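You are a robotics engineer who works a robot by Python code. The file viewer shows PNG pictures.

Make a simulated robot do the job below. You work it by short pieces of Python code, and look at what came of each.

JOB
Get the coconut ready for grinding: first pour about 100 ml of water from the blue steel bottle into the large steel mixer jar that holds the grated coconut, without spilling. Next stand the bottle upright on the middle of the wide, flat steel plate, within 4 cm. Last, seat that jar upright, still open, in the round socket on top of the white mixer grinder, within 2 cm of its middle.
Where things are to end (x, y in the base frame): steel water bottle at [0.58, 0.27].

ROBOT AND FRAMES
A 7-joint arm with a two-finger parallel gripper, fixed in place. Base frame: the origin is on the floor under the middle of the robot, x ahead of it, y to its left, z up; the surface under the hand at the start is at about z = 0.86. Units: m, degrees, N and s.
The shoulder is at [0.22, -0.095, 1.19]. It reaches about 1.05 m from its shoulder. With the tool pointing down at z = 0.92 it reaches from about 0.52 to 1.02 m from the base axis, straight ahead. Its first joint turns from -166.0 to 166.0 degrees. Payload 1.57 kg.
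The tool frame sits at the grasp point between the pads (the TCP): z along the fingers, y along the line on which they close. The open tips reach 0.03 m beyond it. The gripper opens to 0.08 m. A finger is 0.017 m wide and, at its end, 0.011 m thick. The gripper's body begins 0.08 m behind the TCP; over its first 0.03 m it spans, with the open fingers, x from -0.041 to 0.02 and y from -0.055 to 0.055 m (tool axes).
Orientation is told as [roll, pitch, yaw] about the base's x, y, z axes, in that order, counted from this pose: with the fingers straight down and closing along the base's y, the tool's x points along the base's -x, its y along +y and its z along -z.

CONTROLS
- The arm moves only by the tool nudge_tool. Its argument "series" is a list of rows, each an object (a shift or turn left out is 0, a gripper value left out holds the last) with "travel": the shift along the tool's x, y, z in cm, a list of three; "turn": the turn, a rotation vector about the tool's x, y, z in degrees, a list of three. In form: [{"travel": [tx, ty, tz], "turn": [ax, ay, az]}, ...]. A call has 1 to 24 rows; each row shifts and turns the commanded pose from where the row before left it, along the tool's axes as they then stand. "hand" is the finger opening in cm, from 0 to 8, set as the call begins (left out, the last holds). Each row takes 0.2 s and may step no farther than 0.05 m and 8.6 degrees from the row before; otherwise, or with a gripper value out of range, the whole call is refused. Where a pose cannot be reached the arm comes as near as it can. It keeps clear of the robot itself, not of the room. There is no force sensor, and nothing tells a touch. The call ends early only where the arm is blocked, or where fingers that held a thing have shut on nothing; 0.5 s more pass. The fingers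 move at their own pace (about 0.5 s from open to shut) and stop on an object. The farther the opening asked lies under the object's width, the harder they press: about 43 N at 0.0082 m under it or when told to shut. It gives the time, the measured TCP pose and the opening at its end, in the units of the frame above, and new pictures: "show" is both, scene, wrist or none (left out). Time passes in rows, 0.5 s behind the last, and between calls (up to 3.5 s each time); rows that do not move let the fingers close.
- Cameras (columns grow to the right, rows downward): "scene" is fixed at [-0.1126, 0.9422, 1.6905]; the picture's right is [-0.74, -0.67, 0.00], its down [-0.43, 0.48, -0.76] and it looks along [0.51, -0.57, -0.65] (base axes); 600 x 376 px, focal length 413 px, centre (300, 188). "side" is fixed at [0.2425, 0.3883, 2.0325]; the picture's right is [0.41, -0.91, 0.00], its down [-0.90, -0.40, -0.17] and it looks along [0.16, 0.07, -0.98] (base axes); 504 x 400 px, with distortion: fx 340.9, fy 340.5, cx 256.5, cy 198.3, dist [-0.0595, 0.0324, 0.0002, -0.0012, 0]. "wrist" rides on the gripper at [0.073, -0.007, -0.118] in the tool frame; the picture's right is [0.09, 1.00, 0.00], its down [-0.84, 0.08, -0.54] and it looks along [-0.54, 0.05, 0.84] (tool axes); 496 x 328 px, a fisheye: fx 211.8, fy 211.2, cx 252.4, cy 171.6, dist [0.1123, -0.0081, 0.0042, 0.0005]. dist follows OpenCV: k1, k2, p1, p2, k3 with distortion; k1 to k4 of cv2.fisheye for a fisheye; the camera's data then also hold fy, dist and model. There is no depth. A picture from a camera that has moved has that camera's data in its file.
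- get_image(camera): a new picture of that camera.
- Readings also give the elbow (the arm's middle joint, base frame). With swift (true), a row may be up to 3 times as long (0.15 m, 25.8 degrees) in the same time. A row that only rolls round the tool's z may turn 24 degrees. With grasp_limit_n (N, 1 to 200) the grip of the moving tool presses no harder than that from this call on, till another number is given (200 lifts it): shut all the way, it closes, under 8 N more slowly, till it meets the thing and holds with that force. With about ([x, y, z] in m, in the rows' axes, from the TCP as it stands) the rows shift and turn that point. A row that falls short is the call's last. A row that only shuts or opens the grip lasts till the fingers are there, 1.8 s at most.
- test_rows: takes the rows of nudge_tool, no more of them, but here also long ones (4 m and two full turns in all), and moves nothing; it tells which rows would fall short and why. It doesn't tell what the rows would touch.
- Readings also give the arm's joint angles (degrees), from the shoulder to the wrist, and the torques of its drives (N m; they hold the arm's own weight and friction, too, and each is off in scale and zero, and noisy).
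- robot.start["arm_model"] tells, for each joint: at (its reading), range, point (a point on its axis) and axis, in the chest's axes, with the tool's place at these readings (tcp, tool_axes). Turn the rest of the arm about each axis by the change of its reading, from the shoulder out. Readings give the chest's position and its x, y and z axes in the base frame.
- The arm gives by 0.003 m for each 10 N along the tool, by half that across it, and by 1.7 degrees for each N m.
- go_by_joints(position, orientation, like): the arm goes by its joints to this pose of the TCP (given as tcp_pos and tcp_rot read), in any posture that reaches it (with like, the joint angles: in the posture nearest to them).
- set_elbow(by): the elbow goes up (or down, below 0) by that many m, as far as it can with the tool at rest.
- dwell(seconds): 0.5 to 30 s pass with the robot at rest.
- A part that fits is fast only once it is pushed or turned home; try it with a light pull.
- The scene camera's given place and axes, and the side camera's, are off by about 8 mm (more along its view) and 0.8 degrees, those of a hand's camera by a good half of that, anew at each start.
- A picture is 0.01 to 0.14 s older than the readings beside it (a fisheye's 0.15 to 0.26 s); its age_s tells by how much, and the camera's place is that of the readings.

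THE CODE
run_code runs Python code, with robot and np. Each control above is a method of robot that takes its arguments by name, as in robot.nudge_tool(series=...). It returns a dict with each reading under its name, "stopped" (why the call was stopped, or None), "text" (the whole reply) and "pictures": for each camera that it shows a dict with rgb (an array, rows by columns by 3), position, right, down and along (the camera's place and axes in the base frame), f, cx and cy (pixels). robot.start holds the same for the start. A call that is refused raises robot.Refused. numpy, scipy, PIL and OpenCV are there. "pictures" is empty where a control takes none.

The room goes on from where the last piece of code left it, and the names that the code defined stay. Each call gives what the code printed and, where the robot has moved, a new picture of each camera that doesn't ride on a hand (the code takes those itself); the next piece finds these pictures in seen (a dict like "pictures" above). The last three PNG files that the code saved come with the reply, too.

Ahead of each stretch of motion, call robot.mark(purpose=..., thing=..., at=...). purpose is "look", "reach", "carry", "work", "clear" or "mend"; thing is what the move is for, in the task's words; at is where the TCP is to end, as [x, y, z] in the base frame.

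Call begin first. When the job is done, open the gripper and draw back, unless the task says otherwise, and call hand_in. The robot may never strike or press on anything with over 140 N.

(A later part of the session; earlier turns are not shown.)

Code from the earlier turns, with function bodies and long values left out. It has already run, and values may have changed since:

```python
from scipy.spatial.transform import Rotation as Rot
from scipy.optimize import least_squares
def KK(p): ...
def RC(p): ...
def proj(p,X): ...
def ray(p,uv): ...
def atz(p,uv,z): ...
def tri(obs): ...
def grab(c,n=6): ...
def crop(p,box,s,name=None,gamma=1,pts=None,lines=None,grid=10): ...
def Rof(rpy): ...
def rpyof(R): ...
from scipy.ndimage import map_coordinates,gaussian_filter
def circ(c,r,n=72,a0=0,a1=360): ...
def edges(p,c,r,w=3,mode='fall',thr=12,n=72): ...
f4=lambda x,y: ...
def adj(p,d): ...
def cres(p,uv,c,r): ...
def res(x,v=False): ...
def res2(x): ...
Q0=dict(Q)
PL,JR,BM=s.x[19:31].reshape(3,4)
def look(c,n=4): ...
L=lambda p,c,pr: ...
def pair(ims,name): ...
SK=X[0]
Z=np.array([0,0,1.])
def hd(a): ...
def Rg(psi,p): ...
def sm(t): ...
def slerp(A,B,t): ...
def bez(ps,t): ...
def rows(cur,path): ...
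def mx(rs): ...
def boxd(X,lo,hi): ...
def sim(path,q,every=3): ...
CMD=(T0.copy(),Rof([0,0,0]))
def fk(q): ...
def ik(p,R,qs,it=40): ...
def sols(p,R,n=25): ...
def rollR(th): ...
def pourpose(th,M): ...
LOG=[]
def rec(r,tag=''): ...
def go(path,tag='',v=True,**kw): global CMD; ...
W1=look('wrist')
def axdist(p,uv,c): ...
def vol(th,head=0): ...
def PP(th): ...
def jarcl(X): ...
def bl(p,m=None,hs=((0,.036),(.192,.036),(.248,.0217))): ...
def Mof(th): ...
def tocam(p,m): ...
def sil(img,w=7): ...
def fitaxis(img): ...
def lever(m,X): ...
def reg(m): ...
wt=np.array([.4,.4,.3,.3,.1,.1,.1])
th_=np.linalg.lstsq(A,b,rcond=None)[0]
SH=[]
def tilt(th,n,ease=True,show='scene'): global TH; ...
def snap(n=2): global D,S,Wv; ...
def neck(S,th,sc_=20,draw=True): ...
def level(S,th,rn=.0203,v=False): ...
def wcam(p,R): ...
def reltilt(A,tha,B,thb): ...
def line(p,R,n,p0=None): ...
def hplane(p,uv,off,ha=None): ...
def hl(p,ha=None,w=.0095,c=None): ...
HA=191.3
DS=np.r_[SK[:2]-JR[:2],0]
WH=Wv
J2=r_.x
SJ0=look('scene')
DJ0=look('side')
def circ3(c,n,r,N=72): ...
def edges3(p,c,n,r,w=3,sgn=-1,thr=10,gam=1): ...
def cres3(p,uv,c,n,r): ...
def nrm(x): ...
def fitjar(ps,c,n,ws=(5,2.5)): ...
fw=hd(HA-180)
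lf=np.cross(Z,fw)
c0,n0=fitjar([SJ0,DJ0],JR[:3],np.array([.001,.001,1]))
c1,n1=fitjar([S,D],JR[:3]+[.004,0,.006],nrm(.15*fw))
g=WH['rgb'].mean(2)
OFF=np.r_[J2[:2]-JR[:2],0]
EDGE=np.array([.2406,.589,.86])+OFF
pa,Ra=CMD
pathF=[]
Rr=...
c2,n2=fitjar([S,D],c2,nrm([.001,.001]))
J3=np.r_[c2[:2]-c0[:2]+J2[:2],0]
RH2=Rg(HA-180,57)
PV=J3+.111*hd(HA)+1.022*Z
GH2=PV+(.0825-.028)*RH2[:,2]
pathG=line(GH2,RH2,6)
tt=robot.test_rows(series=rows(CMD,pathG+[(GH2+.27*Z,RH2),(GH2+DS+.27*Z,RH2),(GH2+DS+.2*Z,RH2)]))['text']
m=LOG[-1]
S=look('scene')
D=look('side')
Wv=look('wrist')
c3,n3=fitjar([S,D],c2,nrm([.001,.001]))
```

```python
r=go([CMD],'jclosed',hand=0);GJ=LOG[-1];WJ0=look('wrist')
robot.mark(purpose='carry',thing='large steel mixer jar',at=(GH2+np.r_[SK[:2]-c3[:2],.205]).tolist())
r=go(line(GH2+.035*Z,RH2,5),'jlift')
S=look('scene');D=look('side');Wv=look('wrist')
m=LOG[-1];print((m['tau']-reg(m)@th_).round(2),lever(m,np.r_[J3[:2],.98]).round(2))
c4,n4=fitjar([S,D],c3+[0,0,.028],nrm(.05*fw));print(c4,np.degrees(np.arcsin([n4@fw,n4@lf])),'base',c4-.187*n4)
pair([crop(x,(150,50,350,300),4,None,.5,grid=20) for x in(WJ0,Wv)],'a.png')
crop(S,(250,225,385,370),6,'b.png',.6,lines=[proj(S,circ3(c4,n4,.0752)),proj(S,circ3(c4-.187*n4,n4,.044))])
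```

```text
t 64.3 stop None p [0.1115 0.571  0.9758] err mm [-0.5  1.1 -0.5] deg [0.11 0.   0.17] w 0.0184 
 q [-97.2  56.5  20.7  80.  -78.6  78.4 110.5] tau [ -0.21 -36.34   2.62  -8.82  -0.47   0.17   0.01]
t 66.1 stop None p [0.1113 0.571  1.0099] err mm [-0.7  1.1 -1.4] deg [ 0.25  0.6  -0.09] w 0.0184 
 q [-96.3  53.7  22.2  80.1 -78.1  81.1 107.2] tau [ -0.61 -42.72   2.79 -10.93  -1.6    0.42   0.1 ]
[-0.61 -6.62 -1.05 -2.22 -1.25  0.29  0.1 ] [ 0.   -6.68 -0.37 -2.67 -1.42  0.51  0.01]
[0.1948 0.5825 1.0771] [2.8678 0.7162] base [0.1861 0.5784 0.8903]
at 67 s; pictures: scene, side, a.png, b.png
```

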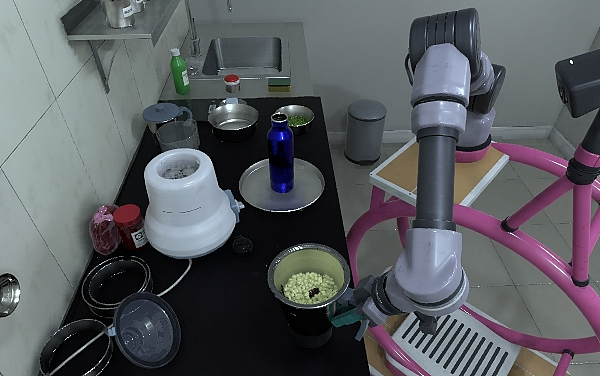

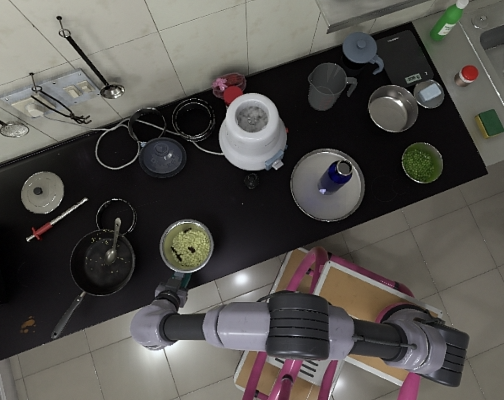

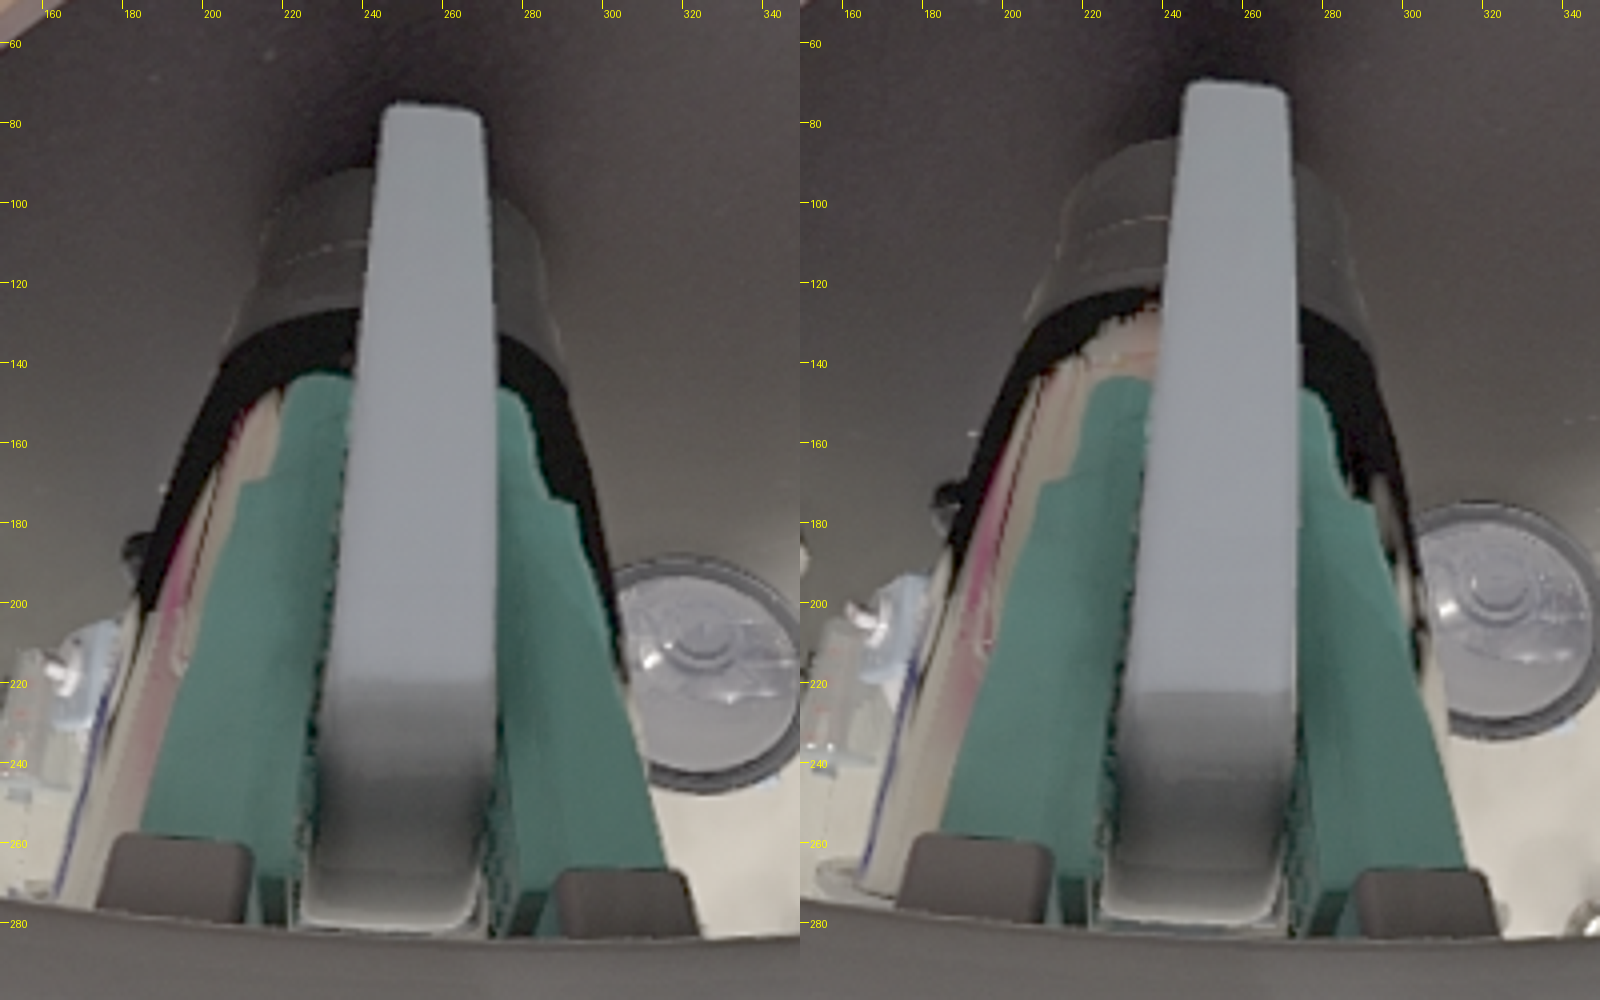

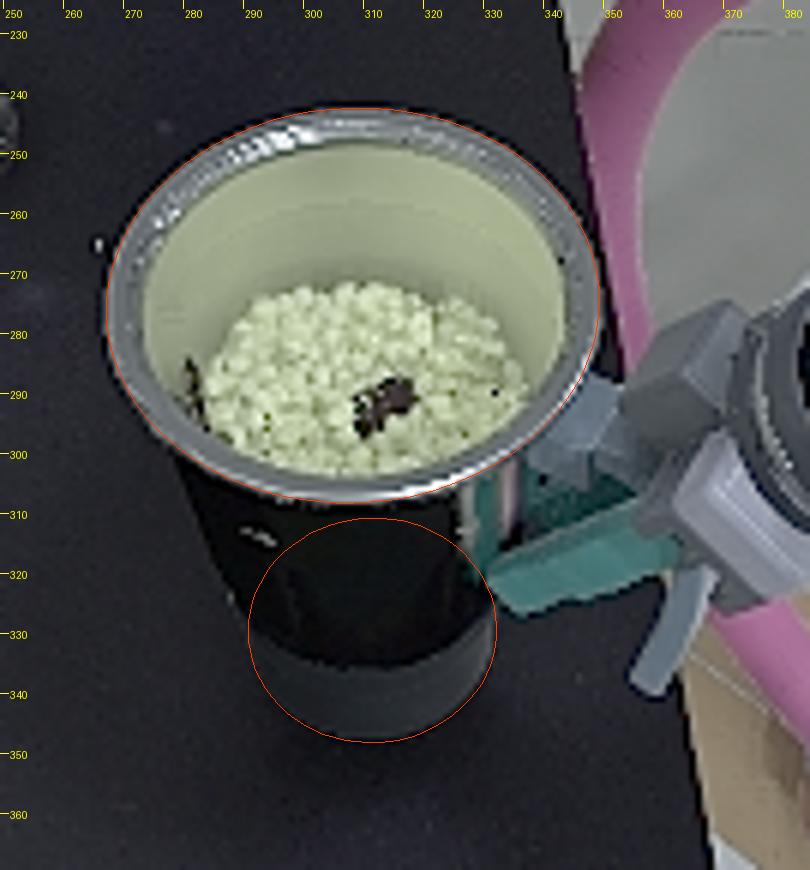

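```python
nb=nrm(np.tan(np.radians(3.05))*fw);JB=c4+np.r_[J2[:2]-c0[:2],-.0007]-.187*nb
jbt=CMD[1].T@(JB-CMD[0]);RH3=Rg(HA-180,57-3.05)
HOV=np.array([.6115,.573,1.125]);N=22;pathH=[];bs=[]
for t in np.arange(1,N+1)/N:
    b=bez([JB,JB+[.03,0,.17],HOV+[-.22,0,.07],HOV+[-.03,0,.02],HOV],sm(t));R=slerp(RH2,RH3,sm(t*2.5));pathH.append((b-R@jbt,R));bs.append(b)
print(mx(rows(CMD,pathH)));print(np.array(bs).T.round(3));sim(pathH,LOG[-1]['q'],7)
tt=robot.test_rows(series=rows(CMD,pathH))['text'];print(tt)
if 'every' in tt:
    robot.mark(purpose='carry',thing='large steel mixer jar',at=(pathH[-1][0]-.058*Z).tolist())
    r=go(pathH,'jhover')
    S=look('scene');D=look('side');Wv=look('wrist')
    m=LOG[-1];print((m['tau']-reg(m)@th_).round(2),lever(m,HOV).round(2))
    c5,n5=fitjar([S,D],HOV+.187*Z,nrm([.001,.001]),(3,2));print(c5,np.degrees(np.arcsin([n5@fw,n5@lf])),'base',c5-.187*n5)
    ll=lambda p:[proj(p,circ3(c5,n5,.0752)),proj(p,circ(HOV,.044)),proj(p,circ(SK,.05))]
    pair([crop(S,(110,40,250,200),6,None,.8,lines=ll(S)),crop(D,(210,50,300,160),8,None,.8,lines=ll(D))],'a.png')
    crop(Wv,(150,10,350,230),6,'b.png',.8,lines=ll(Wv)[1:])
```

```text
(np.float64(4.32), np.float64(0.52))
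[[0.183 0.185 0.19  0.199 0.212 0.231 0.254 0.284 0.318 0.355 0.395 0.434 0.472 0.507 0.537 0.562 0.581 0.594 0.603 0.608 0.611 0.612]
 [0.585 0.585 0.585 0.584 0.584 0.583 0.582 0.581 0.579 0.578 0.577 0.576 0.575 0.574 0.574 0.573 0.573 0.573 0.573 0.573 0.573 0.573]
 [0.894 0.905 0.924 0.947 0.974 1.004 1.033 1.062 1.087 1.109 1.125 1.136 1.143 1.145 1.144 1.141 1.137 1.133 1.129 1.127 1.125 1.125]]
0 [0.113 0.57  1.015] [-97.  54.  22.  80. -78.  82. 107.] 0.0 elb [0.16 0.27 1.42] wr [-0.01  0.55  1.2 ] plat w/c 0.403 0.350
7 [0.208 0.565 1.18 ] [-90.  38.  20.  82. -77.  88.  90.] 0.0 elb [0.21 0.2  1.51] wr [0.08 0.54 1.36] plat w/c 0.495 0.407
14 [0.461 0.557 1.262] [-68.  33.  18.  79. -71.  78.  69.] 0.0 elb [0.31 0.16 1.54] wr [0.33 0.53 1.44] plat w/c 0.553 0.453
21 [0.535 0.557 1.243] [-63.  35.  18.  76. -70.  73.  66.] 0.0 elb [0.34 0.16 1.52] wr [0.41 0.53 1.42] plat w/c 0.542 0.445
every row is in reach
t 72.2 stop None p [0.5351 0.5546 1.2437] err mm [-0.  -2.3  1. ] deg [ 0.   -0.05  0.  ] w 0.0188 
 q [-61.7  35.   19.1  77.4 -70.9  73.1  66.7] tau [ -0.79 -38.87   1.38 -14.89  -2.17  -0.79   0.05]
[-0.79 -7.35 -0.96 -3.9  -1.69 -0.6   0.05] [-0.   -7.6  -0.16 -4.47 -1.83 -0.73  0.03]
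[0.6095 0.566  1.3107] [0.3348 0.068 ] base [0.6085 0.5656 1.1237]
at 72 s; pictures: scene, side, a.png, b.png
```

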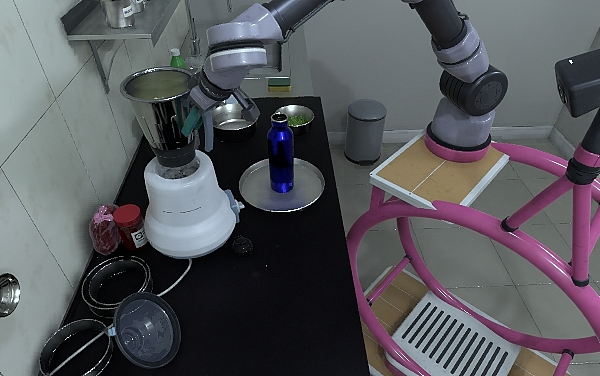

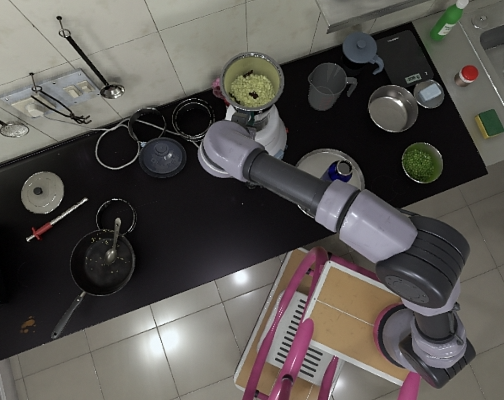

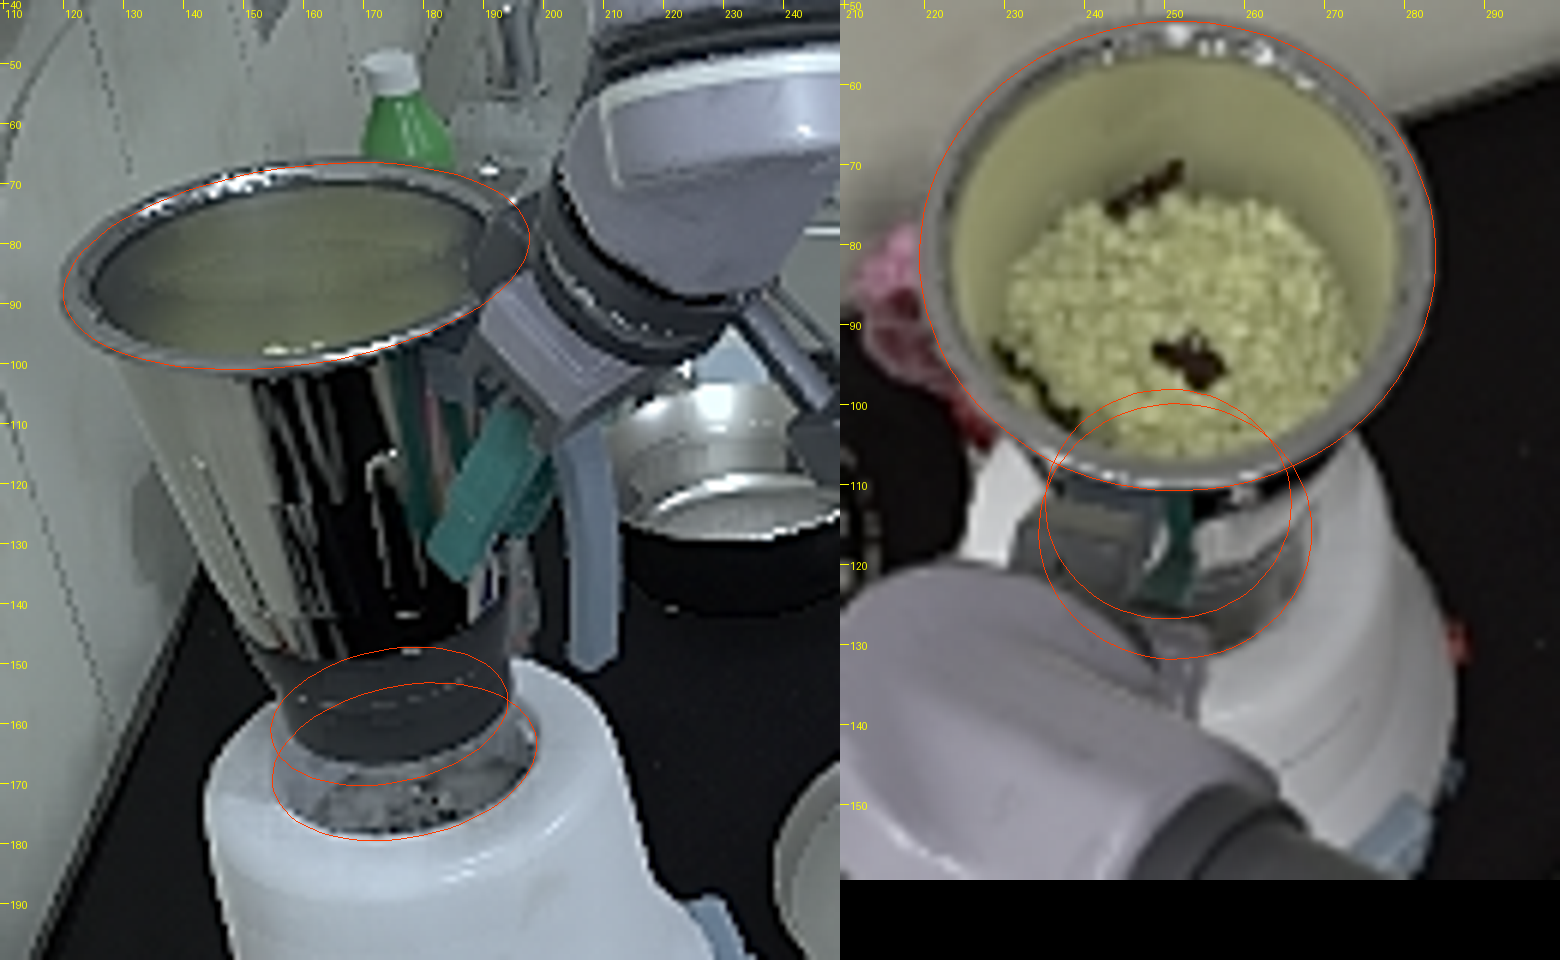

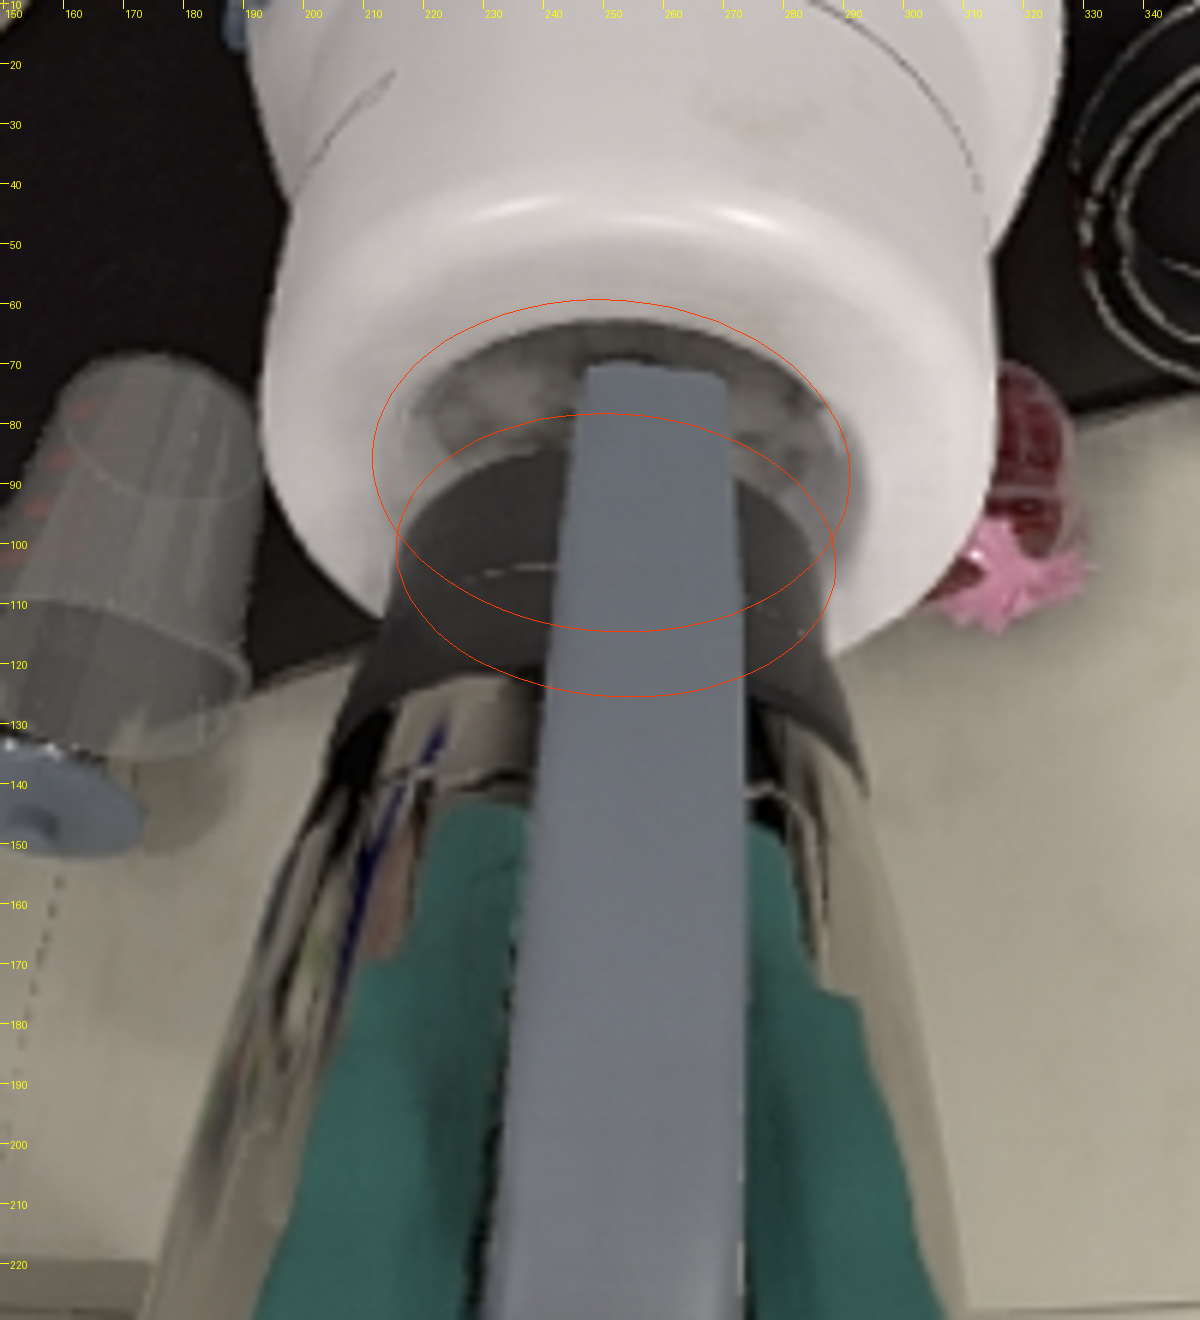

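```python
def ed(p,u,v,sgn,w=2.5,ax=0):
    g=gaussian_filter(p['rgb'].mean(2),.5);s_=np.arange(-w,w,.05)
    val=map_coordinates(g,[v+s_*(ax==1),u+s_*(ax==0)],order=3);k=s_[(np.gradient(val)*sgn).argmax()];return (u+k*(ax==0),v+k*(ax==1))
def rep(nm,p,l,r,sg):
    uv=[ed(p,*l,sg),ed(p,*r,-sg)];z,o=axdist(p,uv,SK);print(nm,np.round(uv,1).ravel(),'z',z,'r %.1f c %.1f'%(abs(o[0]-o[1])*500,o.mean()*1000))
rep('w grinder',Wv,(192.7,72),(315.7,64),1);rep('w grinder',Wv,(193.7,60),(315.7,66),1);rep('w jar',Wv,(214.3,106),(286.5,110),-1);rep('w jar',Wv,(213.5,110),(287,114),-1)
rep('s grinder',S,(144,177),(212.5,166),1);rep('s grinder',S,(146,187),(215,176),1);rep('s jar',S,(156.5,159),(194.3,153),-1)
rep('d grinder',Q0['side'],(225.5,116),(278,115),1);rep('d jar',D,(219.7,81),(284,81),1)
# socket near edge in three views
S0_,D0_=Q0['scene'],Q0['side']
eS=[ed(S0_,u,v,1,ax=1) for u,v in[(161,176.5),(166,178),(172,178.7),(178,178.2),(184,176.8),(190,174),(195,170.5)]]
eD=[ed(D0_,u,v,1,ax=1) for u,v in[(240,127.5),(244,130),(248,131.5),(252,132),(256,131.3),(260,129.3),(263,127)]]
eW=[ed(Wv,u,v,-1,ax=1) for u,v in[(222,73),(230,67.5),(240,64),(250,62.6),(260,63.3),(270,66),(278,70),(284,74.5)]]
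for nm,obs in(('s+d',[(S0_,eS),(D0_,eD)]),('all',[(S0_,eS),(D0_,eD),(Wv,eW)])):
    r_=least_squares(lambda x:np.concatenate([cres(p,np.array(e),x[:3],x[3]) for p,e in obs]),np.r_[SK,.05],x_scale=.001);print(nm,r_.x,abs(r_.fun).max())
    zs,rs=r_.x[2:]
    r_=least_squares(lambda x:cres(Wv,np.array(eW),np.r_[x,zs],rs),SK[:2],x_scale=.001);print(' wrist only',r_.x)
bS=[ed(S,u,v,1,ax=1) for u,v in[(160,164),(165,166),(171,167),(177,166.5),(183,165),(188,163)]]
bW=[ed(Wv,u,v,-1,ax=1) for u,v in[(219,95.5),(225,90),(232,86.5),(240,84),(274,90.5),(279,94),(283,98.5)]]
for rb in(.042,.043,.044):
    r_=least_squares(lambda x:np.r_[cres(S,np.array(bS),x,rb),cres(Wv,np.array(bW),x,rb)],HOV,x_scale=.001);print('base',rb,r_.x,abs(r_.fun).max())
```

```text
w grinder [193.4  72.  315.2  64. ] z [1.101 1.077] r 78.5 c -4.1
w grinder [195.1  60.  315.4  66. ] z [1.0811 1.0806] r 79.5 c -3.0
w jar [214.6 106.  286.7 110. ] z [1.1361 1.1349] r 42.5 c -0.9
w jar [213.8 110.  287.  114. ] z [1.142  1.1408] r 42.7 c -0.9
s grinder [143.5 177.  213.2 166. ] z [1.0965 1.0854] r 79.4 c 1.9
s grinder [145.5 187.  215.6 176. ] z [1.0678 1.0544] r 81.4 c 1.2
s jar [156.8 159.  195.2 153. ] z [1.1335 1.1288] r 42.6 c 3.5
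d grinder [225.4 116.  278.4 115. ] z [1.136  1.1355] r 76.1 c 1.6
d jar [217.2  81.  283.6  81. ] z [1.3316 1.3243] r 76.8 c 0.5
s+d [0.6131 0.5689 1.1033 0.0511] 0.3596425710632478
 wrist only [0.6156 0.574 ]
all [0.6128 0.5728 1.1075 0.0519] 1.3772598887007212
 wrist only [0.6132 0.5735]
base 0.042 [0.6094 0.5713 1.1325] 1.7590935051037404
base 0.043 [0.6101 0.5714 1.1331] 1.9542882332003546
base 0.044 [0.6108 0.5716 1.1337] 2.1414928612923925
at 72 s; pictures: none, as the robot has not moved
```

```python
def load(m):
    l=lever(m,np.r_[.612,.573,1.15]);e=m['tau']-reg(m)@th_-np.array([-.4,0,-.7,-.1,-.13,-.12,.05]);w=1/wt**2;return (l*e*w).sum()/(l*l*w).sum()
print('load',load(LOG[-1]))
pa=CMD[0].copy();cor=np.array([.0025,.0027,0]);N=9
pathI=[(pa+cor*sm(t*2.5)-.055*Z*sm(t),RH3) for t in np.arange(1,N+1)/N]
robot.mark(purpose='carry',thing='large steel mixer jar',at=(pa+cor-.06*Z).tolist())
r=go(pathI,'jdown');print('load',load(LOG[-1]))
for i in range(3):
    if r['stopped'] or load(LOG[-1])<.45:break
    r=go(line(CMD[0]-.004*Z,RH3,2),'jdown');print('load',load(LOG[-1]))
print('descent',pa[2]-CMD[0][2])
S=look('scene');D=look('side');Wv=look('wrist')
c6,n6=fitjar([S,D],c5+CMD[0]-pa,nrm([.001,.001]),(3,2));print(c6,np.degrees(np.arcsin([n6@fw,n6@lf])),'base',c6-.187*n6)
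ll=lambda p:[proj(p,circ3(c6,n6,.0752))]
pair([crop(S,(110,60,250,220),6,None,.8,lines=ll(S)),crop(Wv,(170,40,330,200),6,None,.8)],'a.png')
```

```text
load 0.8840260547626607
t 74.3 stop None p [0.5304 0.561  1.1974] err mm [-7.2  1.4  9.7] deg [-0.3  -2.25 -0.01] w 0.0189 
 q [-63.5  37.2  17.5  81.2 -74.2  68.   75.2] tau [  5.72 -24.88  -4.04  -9.54  -1.07  -0.55   0.05]
load -0.3017020899361884
descent 0.05499999999999994
[0.6101 0.5694 1.255 ] [-6.8481  6.3942] base [0.636  0.5533 1.0705]
at 74 s; pictures: scene, side, a.png
```

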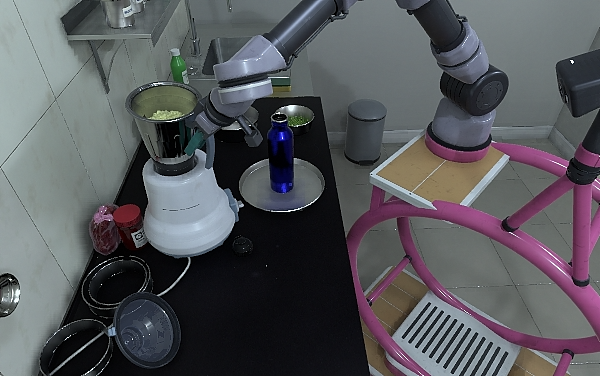

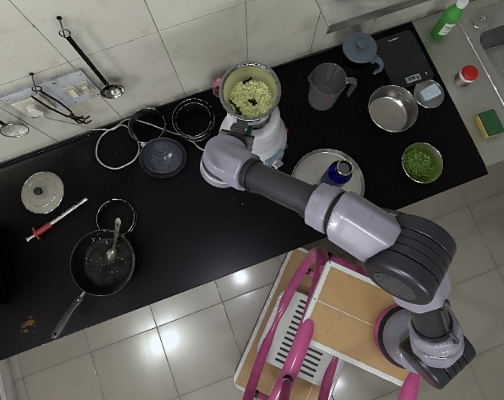

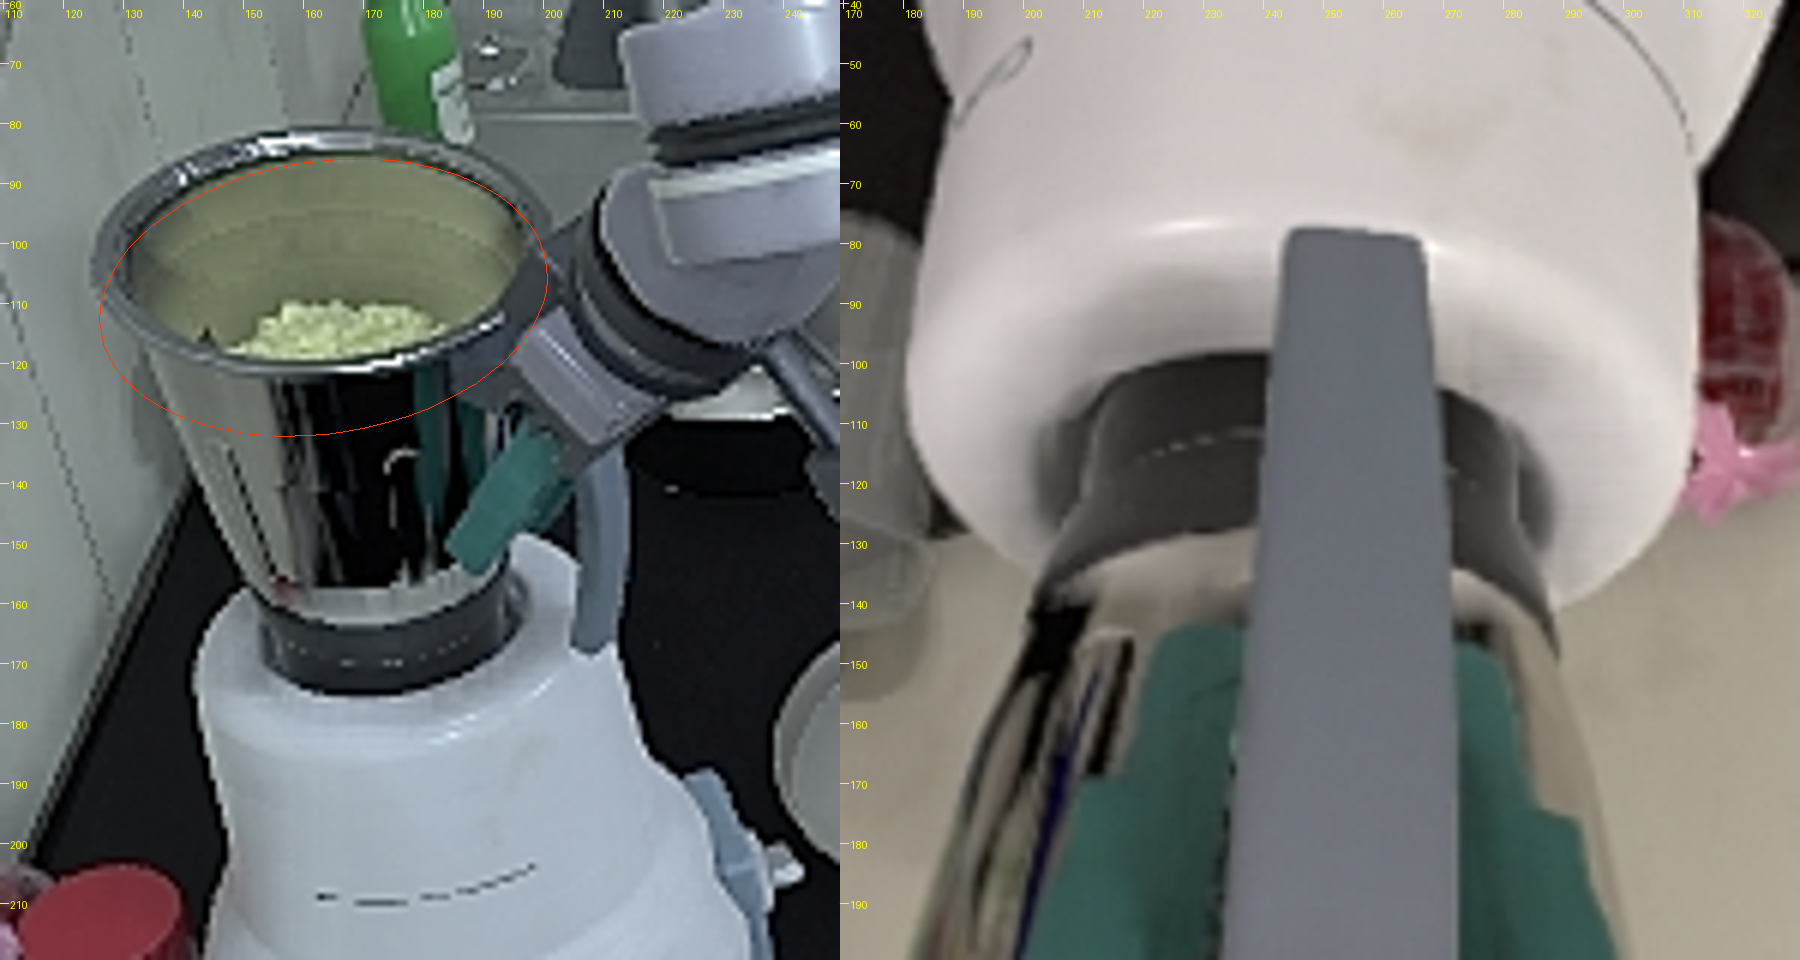

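```python
c6,n6=fitjar([S,D],tri([(S,(163,100.5)),(D,(250,91))])[0],nrm(-.09*fw),(4,2.5,2));print(c6,np.degrees(np.arcsin([n6@fw,n6@lf])),'base',c6-.187*n6)
m=LOG[-1];e=m['tau']-reg(m)@th_-np.array([-.4,0,-.7,-.1,-.13,-.12,.05])-.9*lever(m,np.r_[c6[:2],1.15]);a,B,pts,ax=fk(m['q']);X=c6-.187*n6
Jm=np.cross(ax,X-pts);print('force on foot',-np.linalg.lstsq(Jm/wt[:,None],e/wt,rcond=None)[0])
ll=lambda p:[proj(p,circ3(c6,n6,.0752))]
pair([crop(S0_,(120,70,260,290),5,None,.7),crop(S,(120,70,260,290),5,None,.7,lines=ll(S))],'a.png')
pair([crop(D0_,(205,50,305,195),6,None,.7),crop(D,(205,50,305,195),6,None,.7,lines=ll(D))],'b.png')
def enh(p,box,s):
    q=dict(p);x0,y0,x1,y1=box;sub=p['rgb'][y0:y1,x0:x1];q['rgb']=np.clip((p['rgb']-sub.min())/(np.percentile(sub,80)-sub.min())*230,0,255);return crop(q,box,s,None,1,grid=0)
pair([enh(S0_,(152,150,202,182),12),enh(D0_,(232,97,272,135),14),enh(Q0['wrist'],(368,187,410,223),14)],'c.png')
```

```text
[0.6004 0.5682 1.2712] [-1.8019 -2.0604] base [0.6048 0.5759 1.0844]
force on foot [-10.3988  -2.6011  19.1779]
at 74 s; pictures: a.png, b.png, c.png
```

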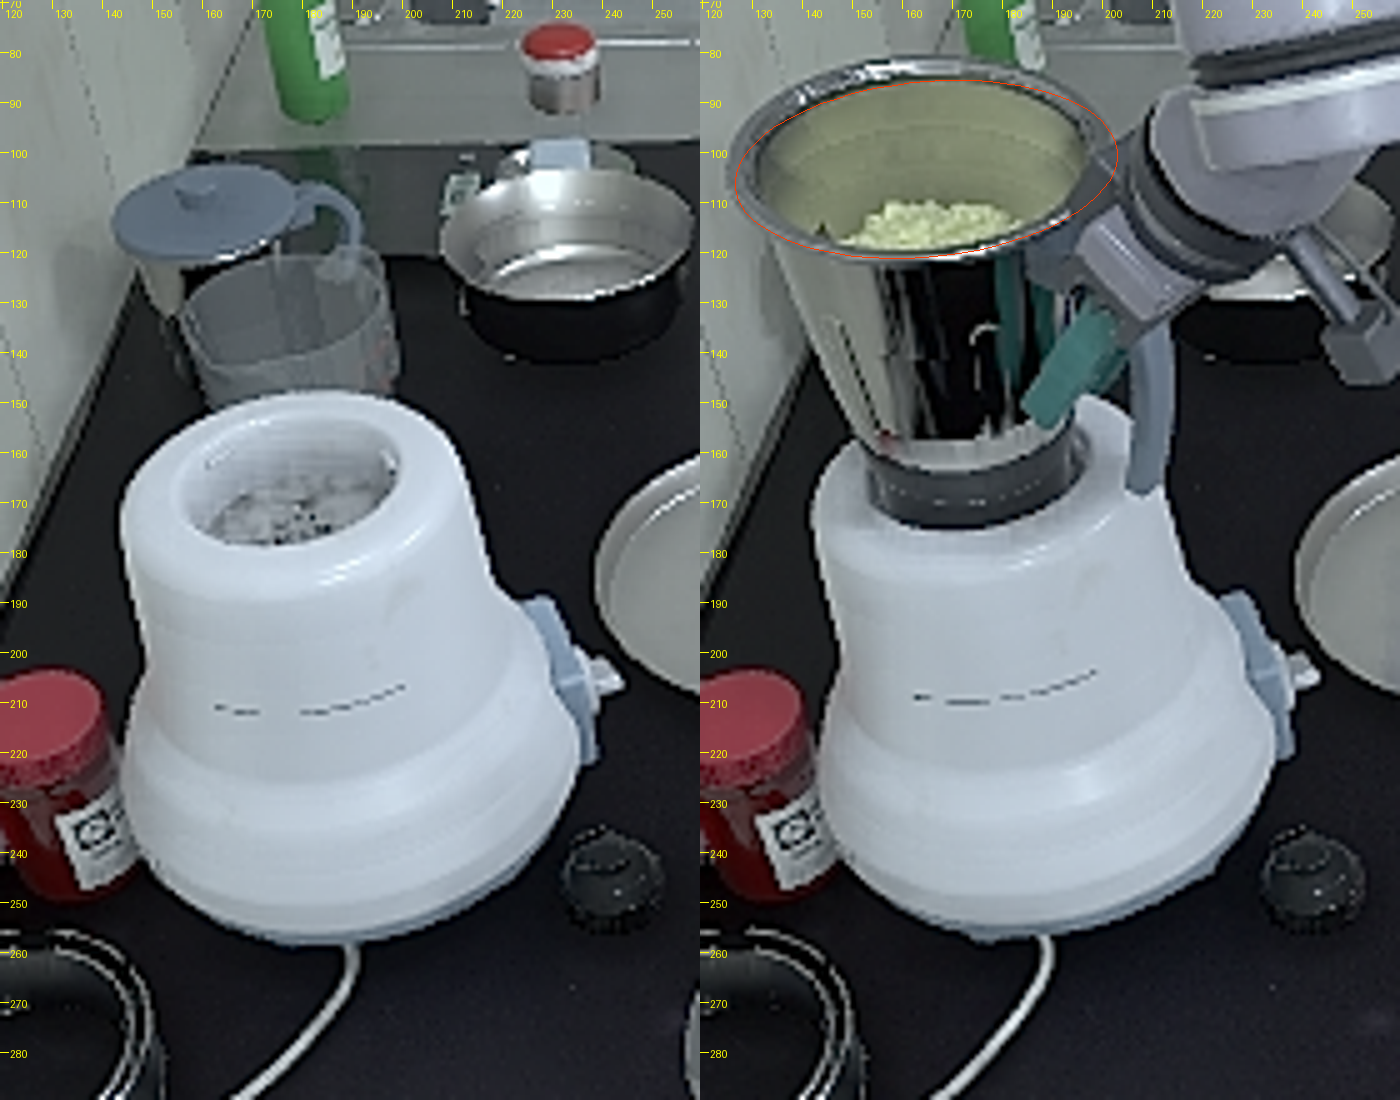

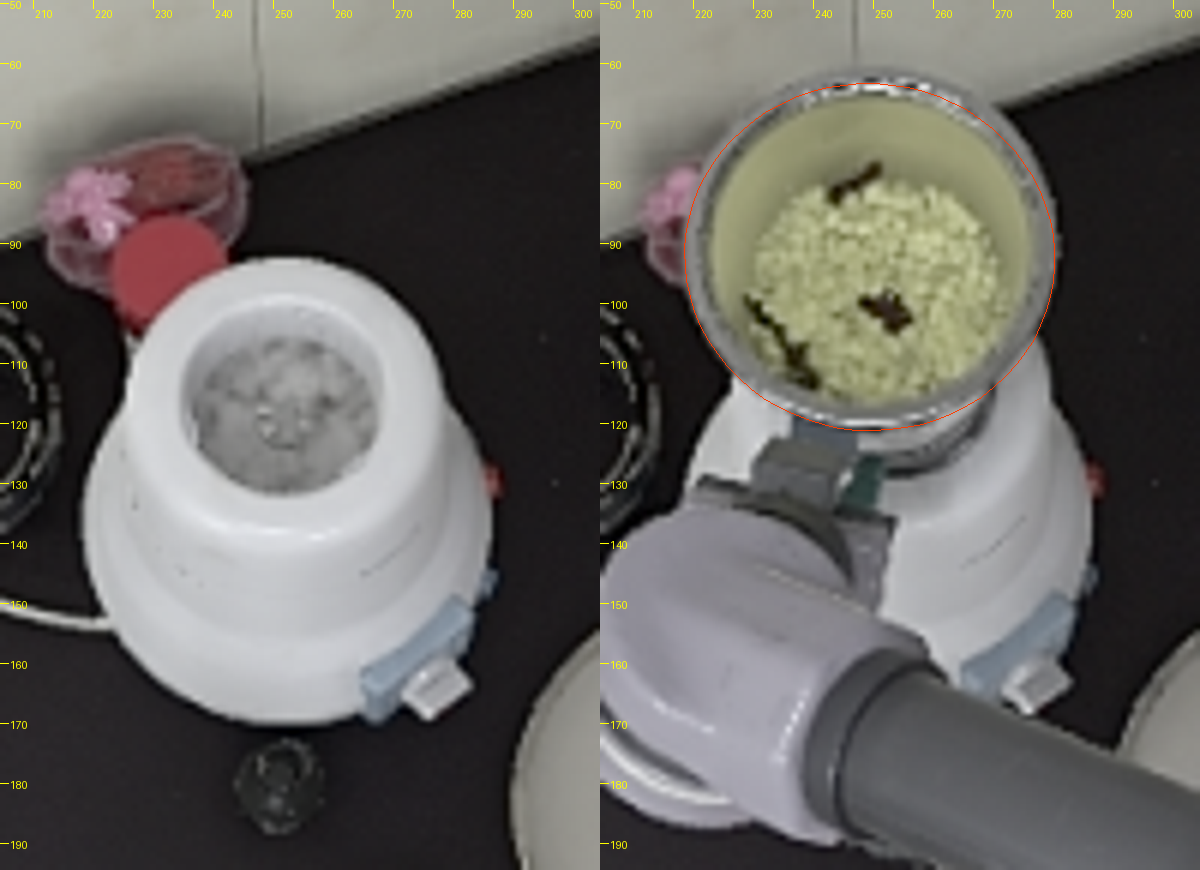

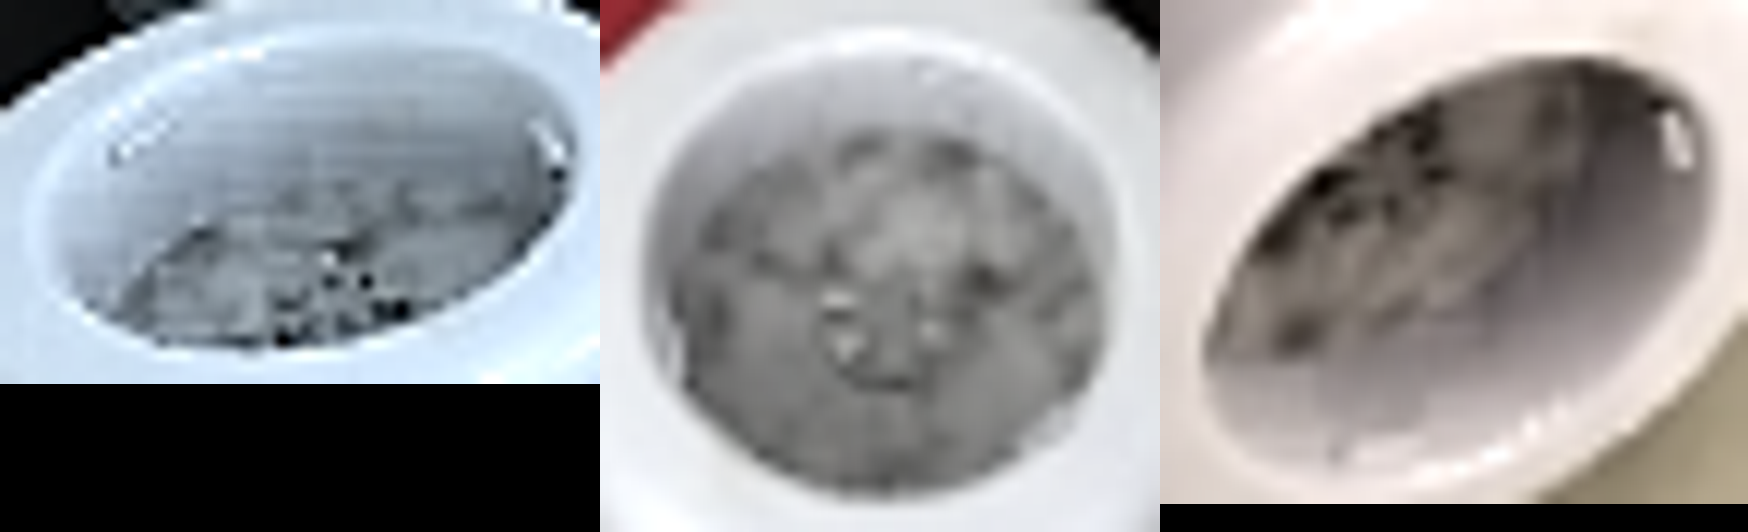

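```python
SP,DP,WP=S,D,Wv
f6=lambda x,y:(x/6+110-.5,y/6+60-.5);g6=lambda x,y:((x-600)/6+205-.5,y/6+50-.5)
mS=np.array([f6(*q) for q in[(91,270),(115,205),(180,157),(260,133),(340,125),(420,133),(490,160),(540,205),(120,330),(190,367),(290,381),(380,372),(450,350)]])
mD=np.array([g6(*q) for q in[(685,250),(875,67),(1058,245),(872,429),(740,122),(1003,120),(1003,375),(738,375)]])
r_=least_squares(lambda x:np.r_[cres3(S,mS,x[:3],nrm(x[3:]),.0752),cres3(D,mD,x[:3],nrm(x[3:]),.0752)],np.r_[.6,.568,1.278,-.09,-.02],x_scale=.002,diff_step=1e-5)
c6,n6=r_.x[:3],nrm(r_.x[3:]);print(c6,np.degrees(np.arcsin([n6@fw,n6@lf])),'base',c6-.187*n6,abs(r_.fun).max())
for o in([(S0_,(197.2,161.3)),(D0_,(263.3,127))],[(D0_,(237,122.3)),(Q0['wrist'],(404.4,196.4))]):
    X,e=tri(o);d_=X[:2]-[.6128,.57];print('lug',X,e,np.hypot(*d_),np.degrees(np.arctan2(d_[1],d_[0])))
print('coupler',tri([(S0_,(179,176)),(D0_,(251.7,120.3)),(Q0['wrist'],(383.5,197.5))]))
print('floor',[ (z,np.linalg.norm(atz(D0_,[(252,105.7)],z)[0,:2]-[.6128,.57]).round(4),np.linalg.norm(atz(S0_,[(176,166)],z)[0,:2]-[.6128,.57]).round(4)) for z in(1.06,1.065,1.07,1.075)])
for rb in(.040,.0425):
    r_=least_squares(lambda x:cres(S,np.array(bS),np.r_[.6085,.567,x],rb),[1.125],x_scale=.001);print('visible bottom at hover',rb,r_.x,r_.fun.round(1))
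    r_=least_squares(lambda x:cres(S0_,np.array([(296.5,346)]),np.r_[JR[:2],x],rb),[.86],x_scale=.001);print('on counter',r_.x)
pair([crop(SH[3][3],(380,190,450,290),8,None,.35),crop(W1,(420,0,490,70),10,None,.35)],'a.png')
```

```text
[0.6026 0.5696 1.2749] [-7.3551  1.7672] base [0.6272 0.5686 1.0896] 0.7969323012081497
lug [0.5964 0.5257 1.098 ] [array([0.1, 0. ]), array([-0. , -0.1])] 0.04722167206397729 -110.27055759046496
lug [0.5766 0.6001 1.1034] [array([ 0.2, -0.2]), array([ 0.2, -0.3])] 0.04706374218150463 140.25552431083204
coupler (array([0.6116, 0.5711, 1.0704]), [array([0.8, 0.6]), array([-0.3, -0.1]), array([-0.1,  0.8])])
floor [(1.06, np.float64(0.0514), np.float64(0.0579)), (1.065, np.float64(0.049), np.float64(0.051)), (1.07, np.float64(0.0466), np.float64(0.0441)), (1.075, np.float64(0.0443), np.float64(0.0372))]
visible bottom at hover 0.04 [1.1289] [-1.2 -0.5 -0.3  0.4  0.3  0.5]
on counter [0.86]
visible bottom at hover 0.0425 [1.1311] [-0.6 -0.3 -0.3  0.3  0.2  0.5]
on counter [0.8646]
at 74 s; pictures: a.png
```

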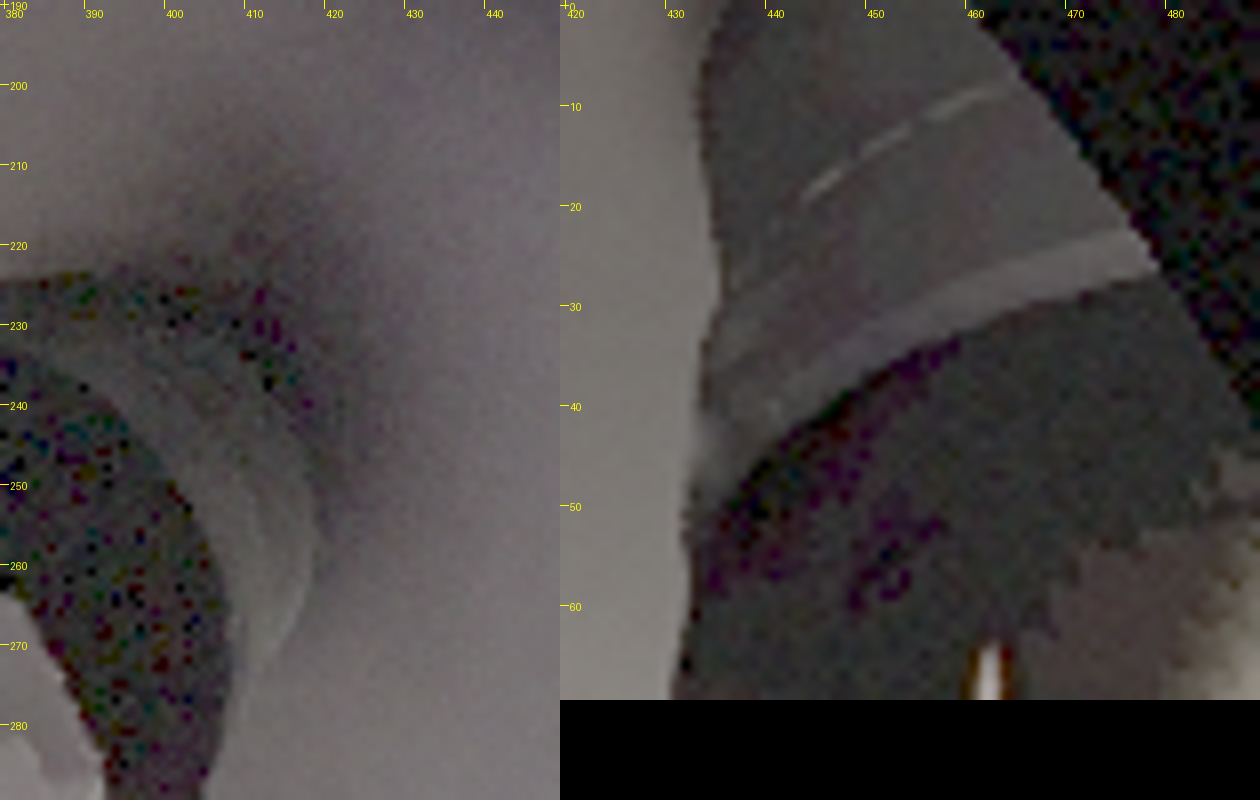

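```python
p1=pa+cor-.004*fw-.023*Z
robot.mark(purpose='mend',thing='large steel mixer jar',at=p1.tolist())
r=go(line(p1,RH3,7),'jup');print('load',load(LOG[-1]))
S=look('scene');D=look('side');Wv=look('wrist')
c7,n7=fitjar([S,D],c5+CMD[0]-pa,nrm([.001,.001]),(3,2));print(c7,np.degrees(np.arcsin([n7@fw,n7@lf])),'base',c7-.187*n7)
pair([crop(S0_,(135,130,220,225),9,None,.9),crop(S,(135,130,220,225),9,None,.9)],'a.png')
crop(Wv,(180,40,325,160),10,'b.png',.9)
pair([crop(S,(110,60,220,130),7,None,.7,lines=[proj(S,circ3(c7,n7,.0752))]),crop(D,(205,50,305,175),7,None,.7,lines=[proj(D,circ3(c7,n7,.0752))])],'c.png')
```

```text
t 76.0 stop None p [0.5329 0.5573 1.2196] err mm [-0.8 -1.5 -0.1] deg [ 0.   -0.05  0.  ] w 0.0187 
 q [-62.4  36.1  18.4  79.  -71.2  70.7  69.7] tau [ -1.45 -38.15   1.29 -14.86  -2.16  -0.72   0.08]
load 0.8430460054691983
[0.6073 0.5674 1.2872] [ 0.1188 -0.0116] base [0.607  0.5674 1.1002]
at 77 s; pictures: scene, side, a.png, b.png, c.png
```

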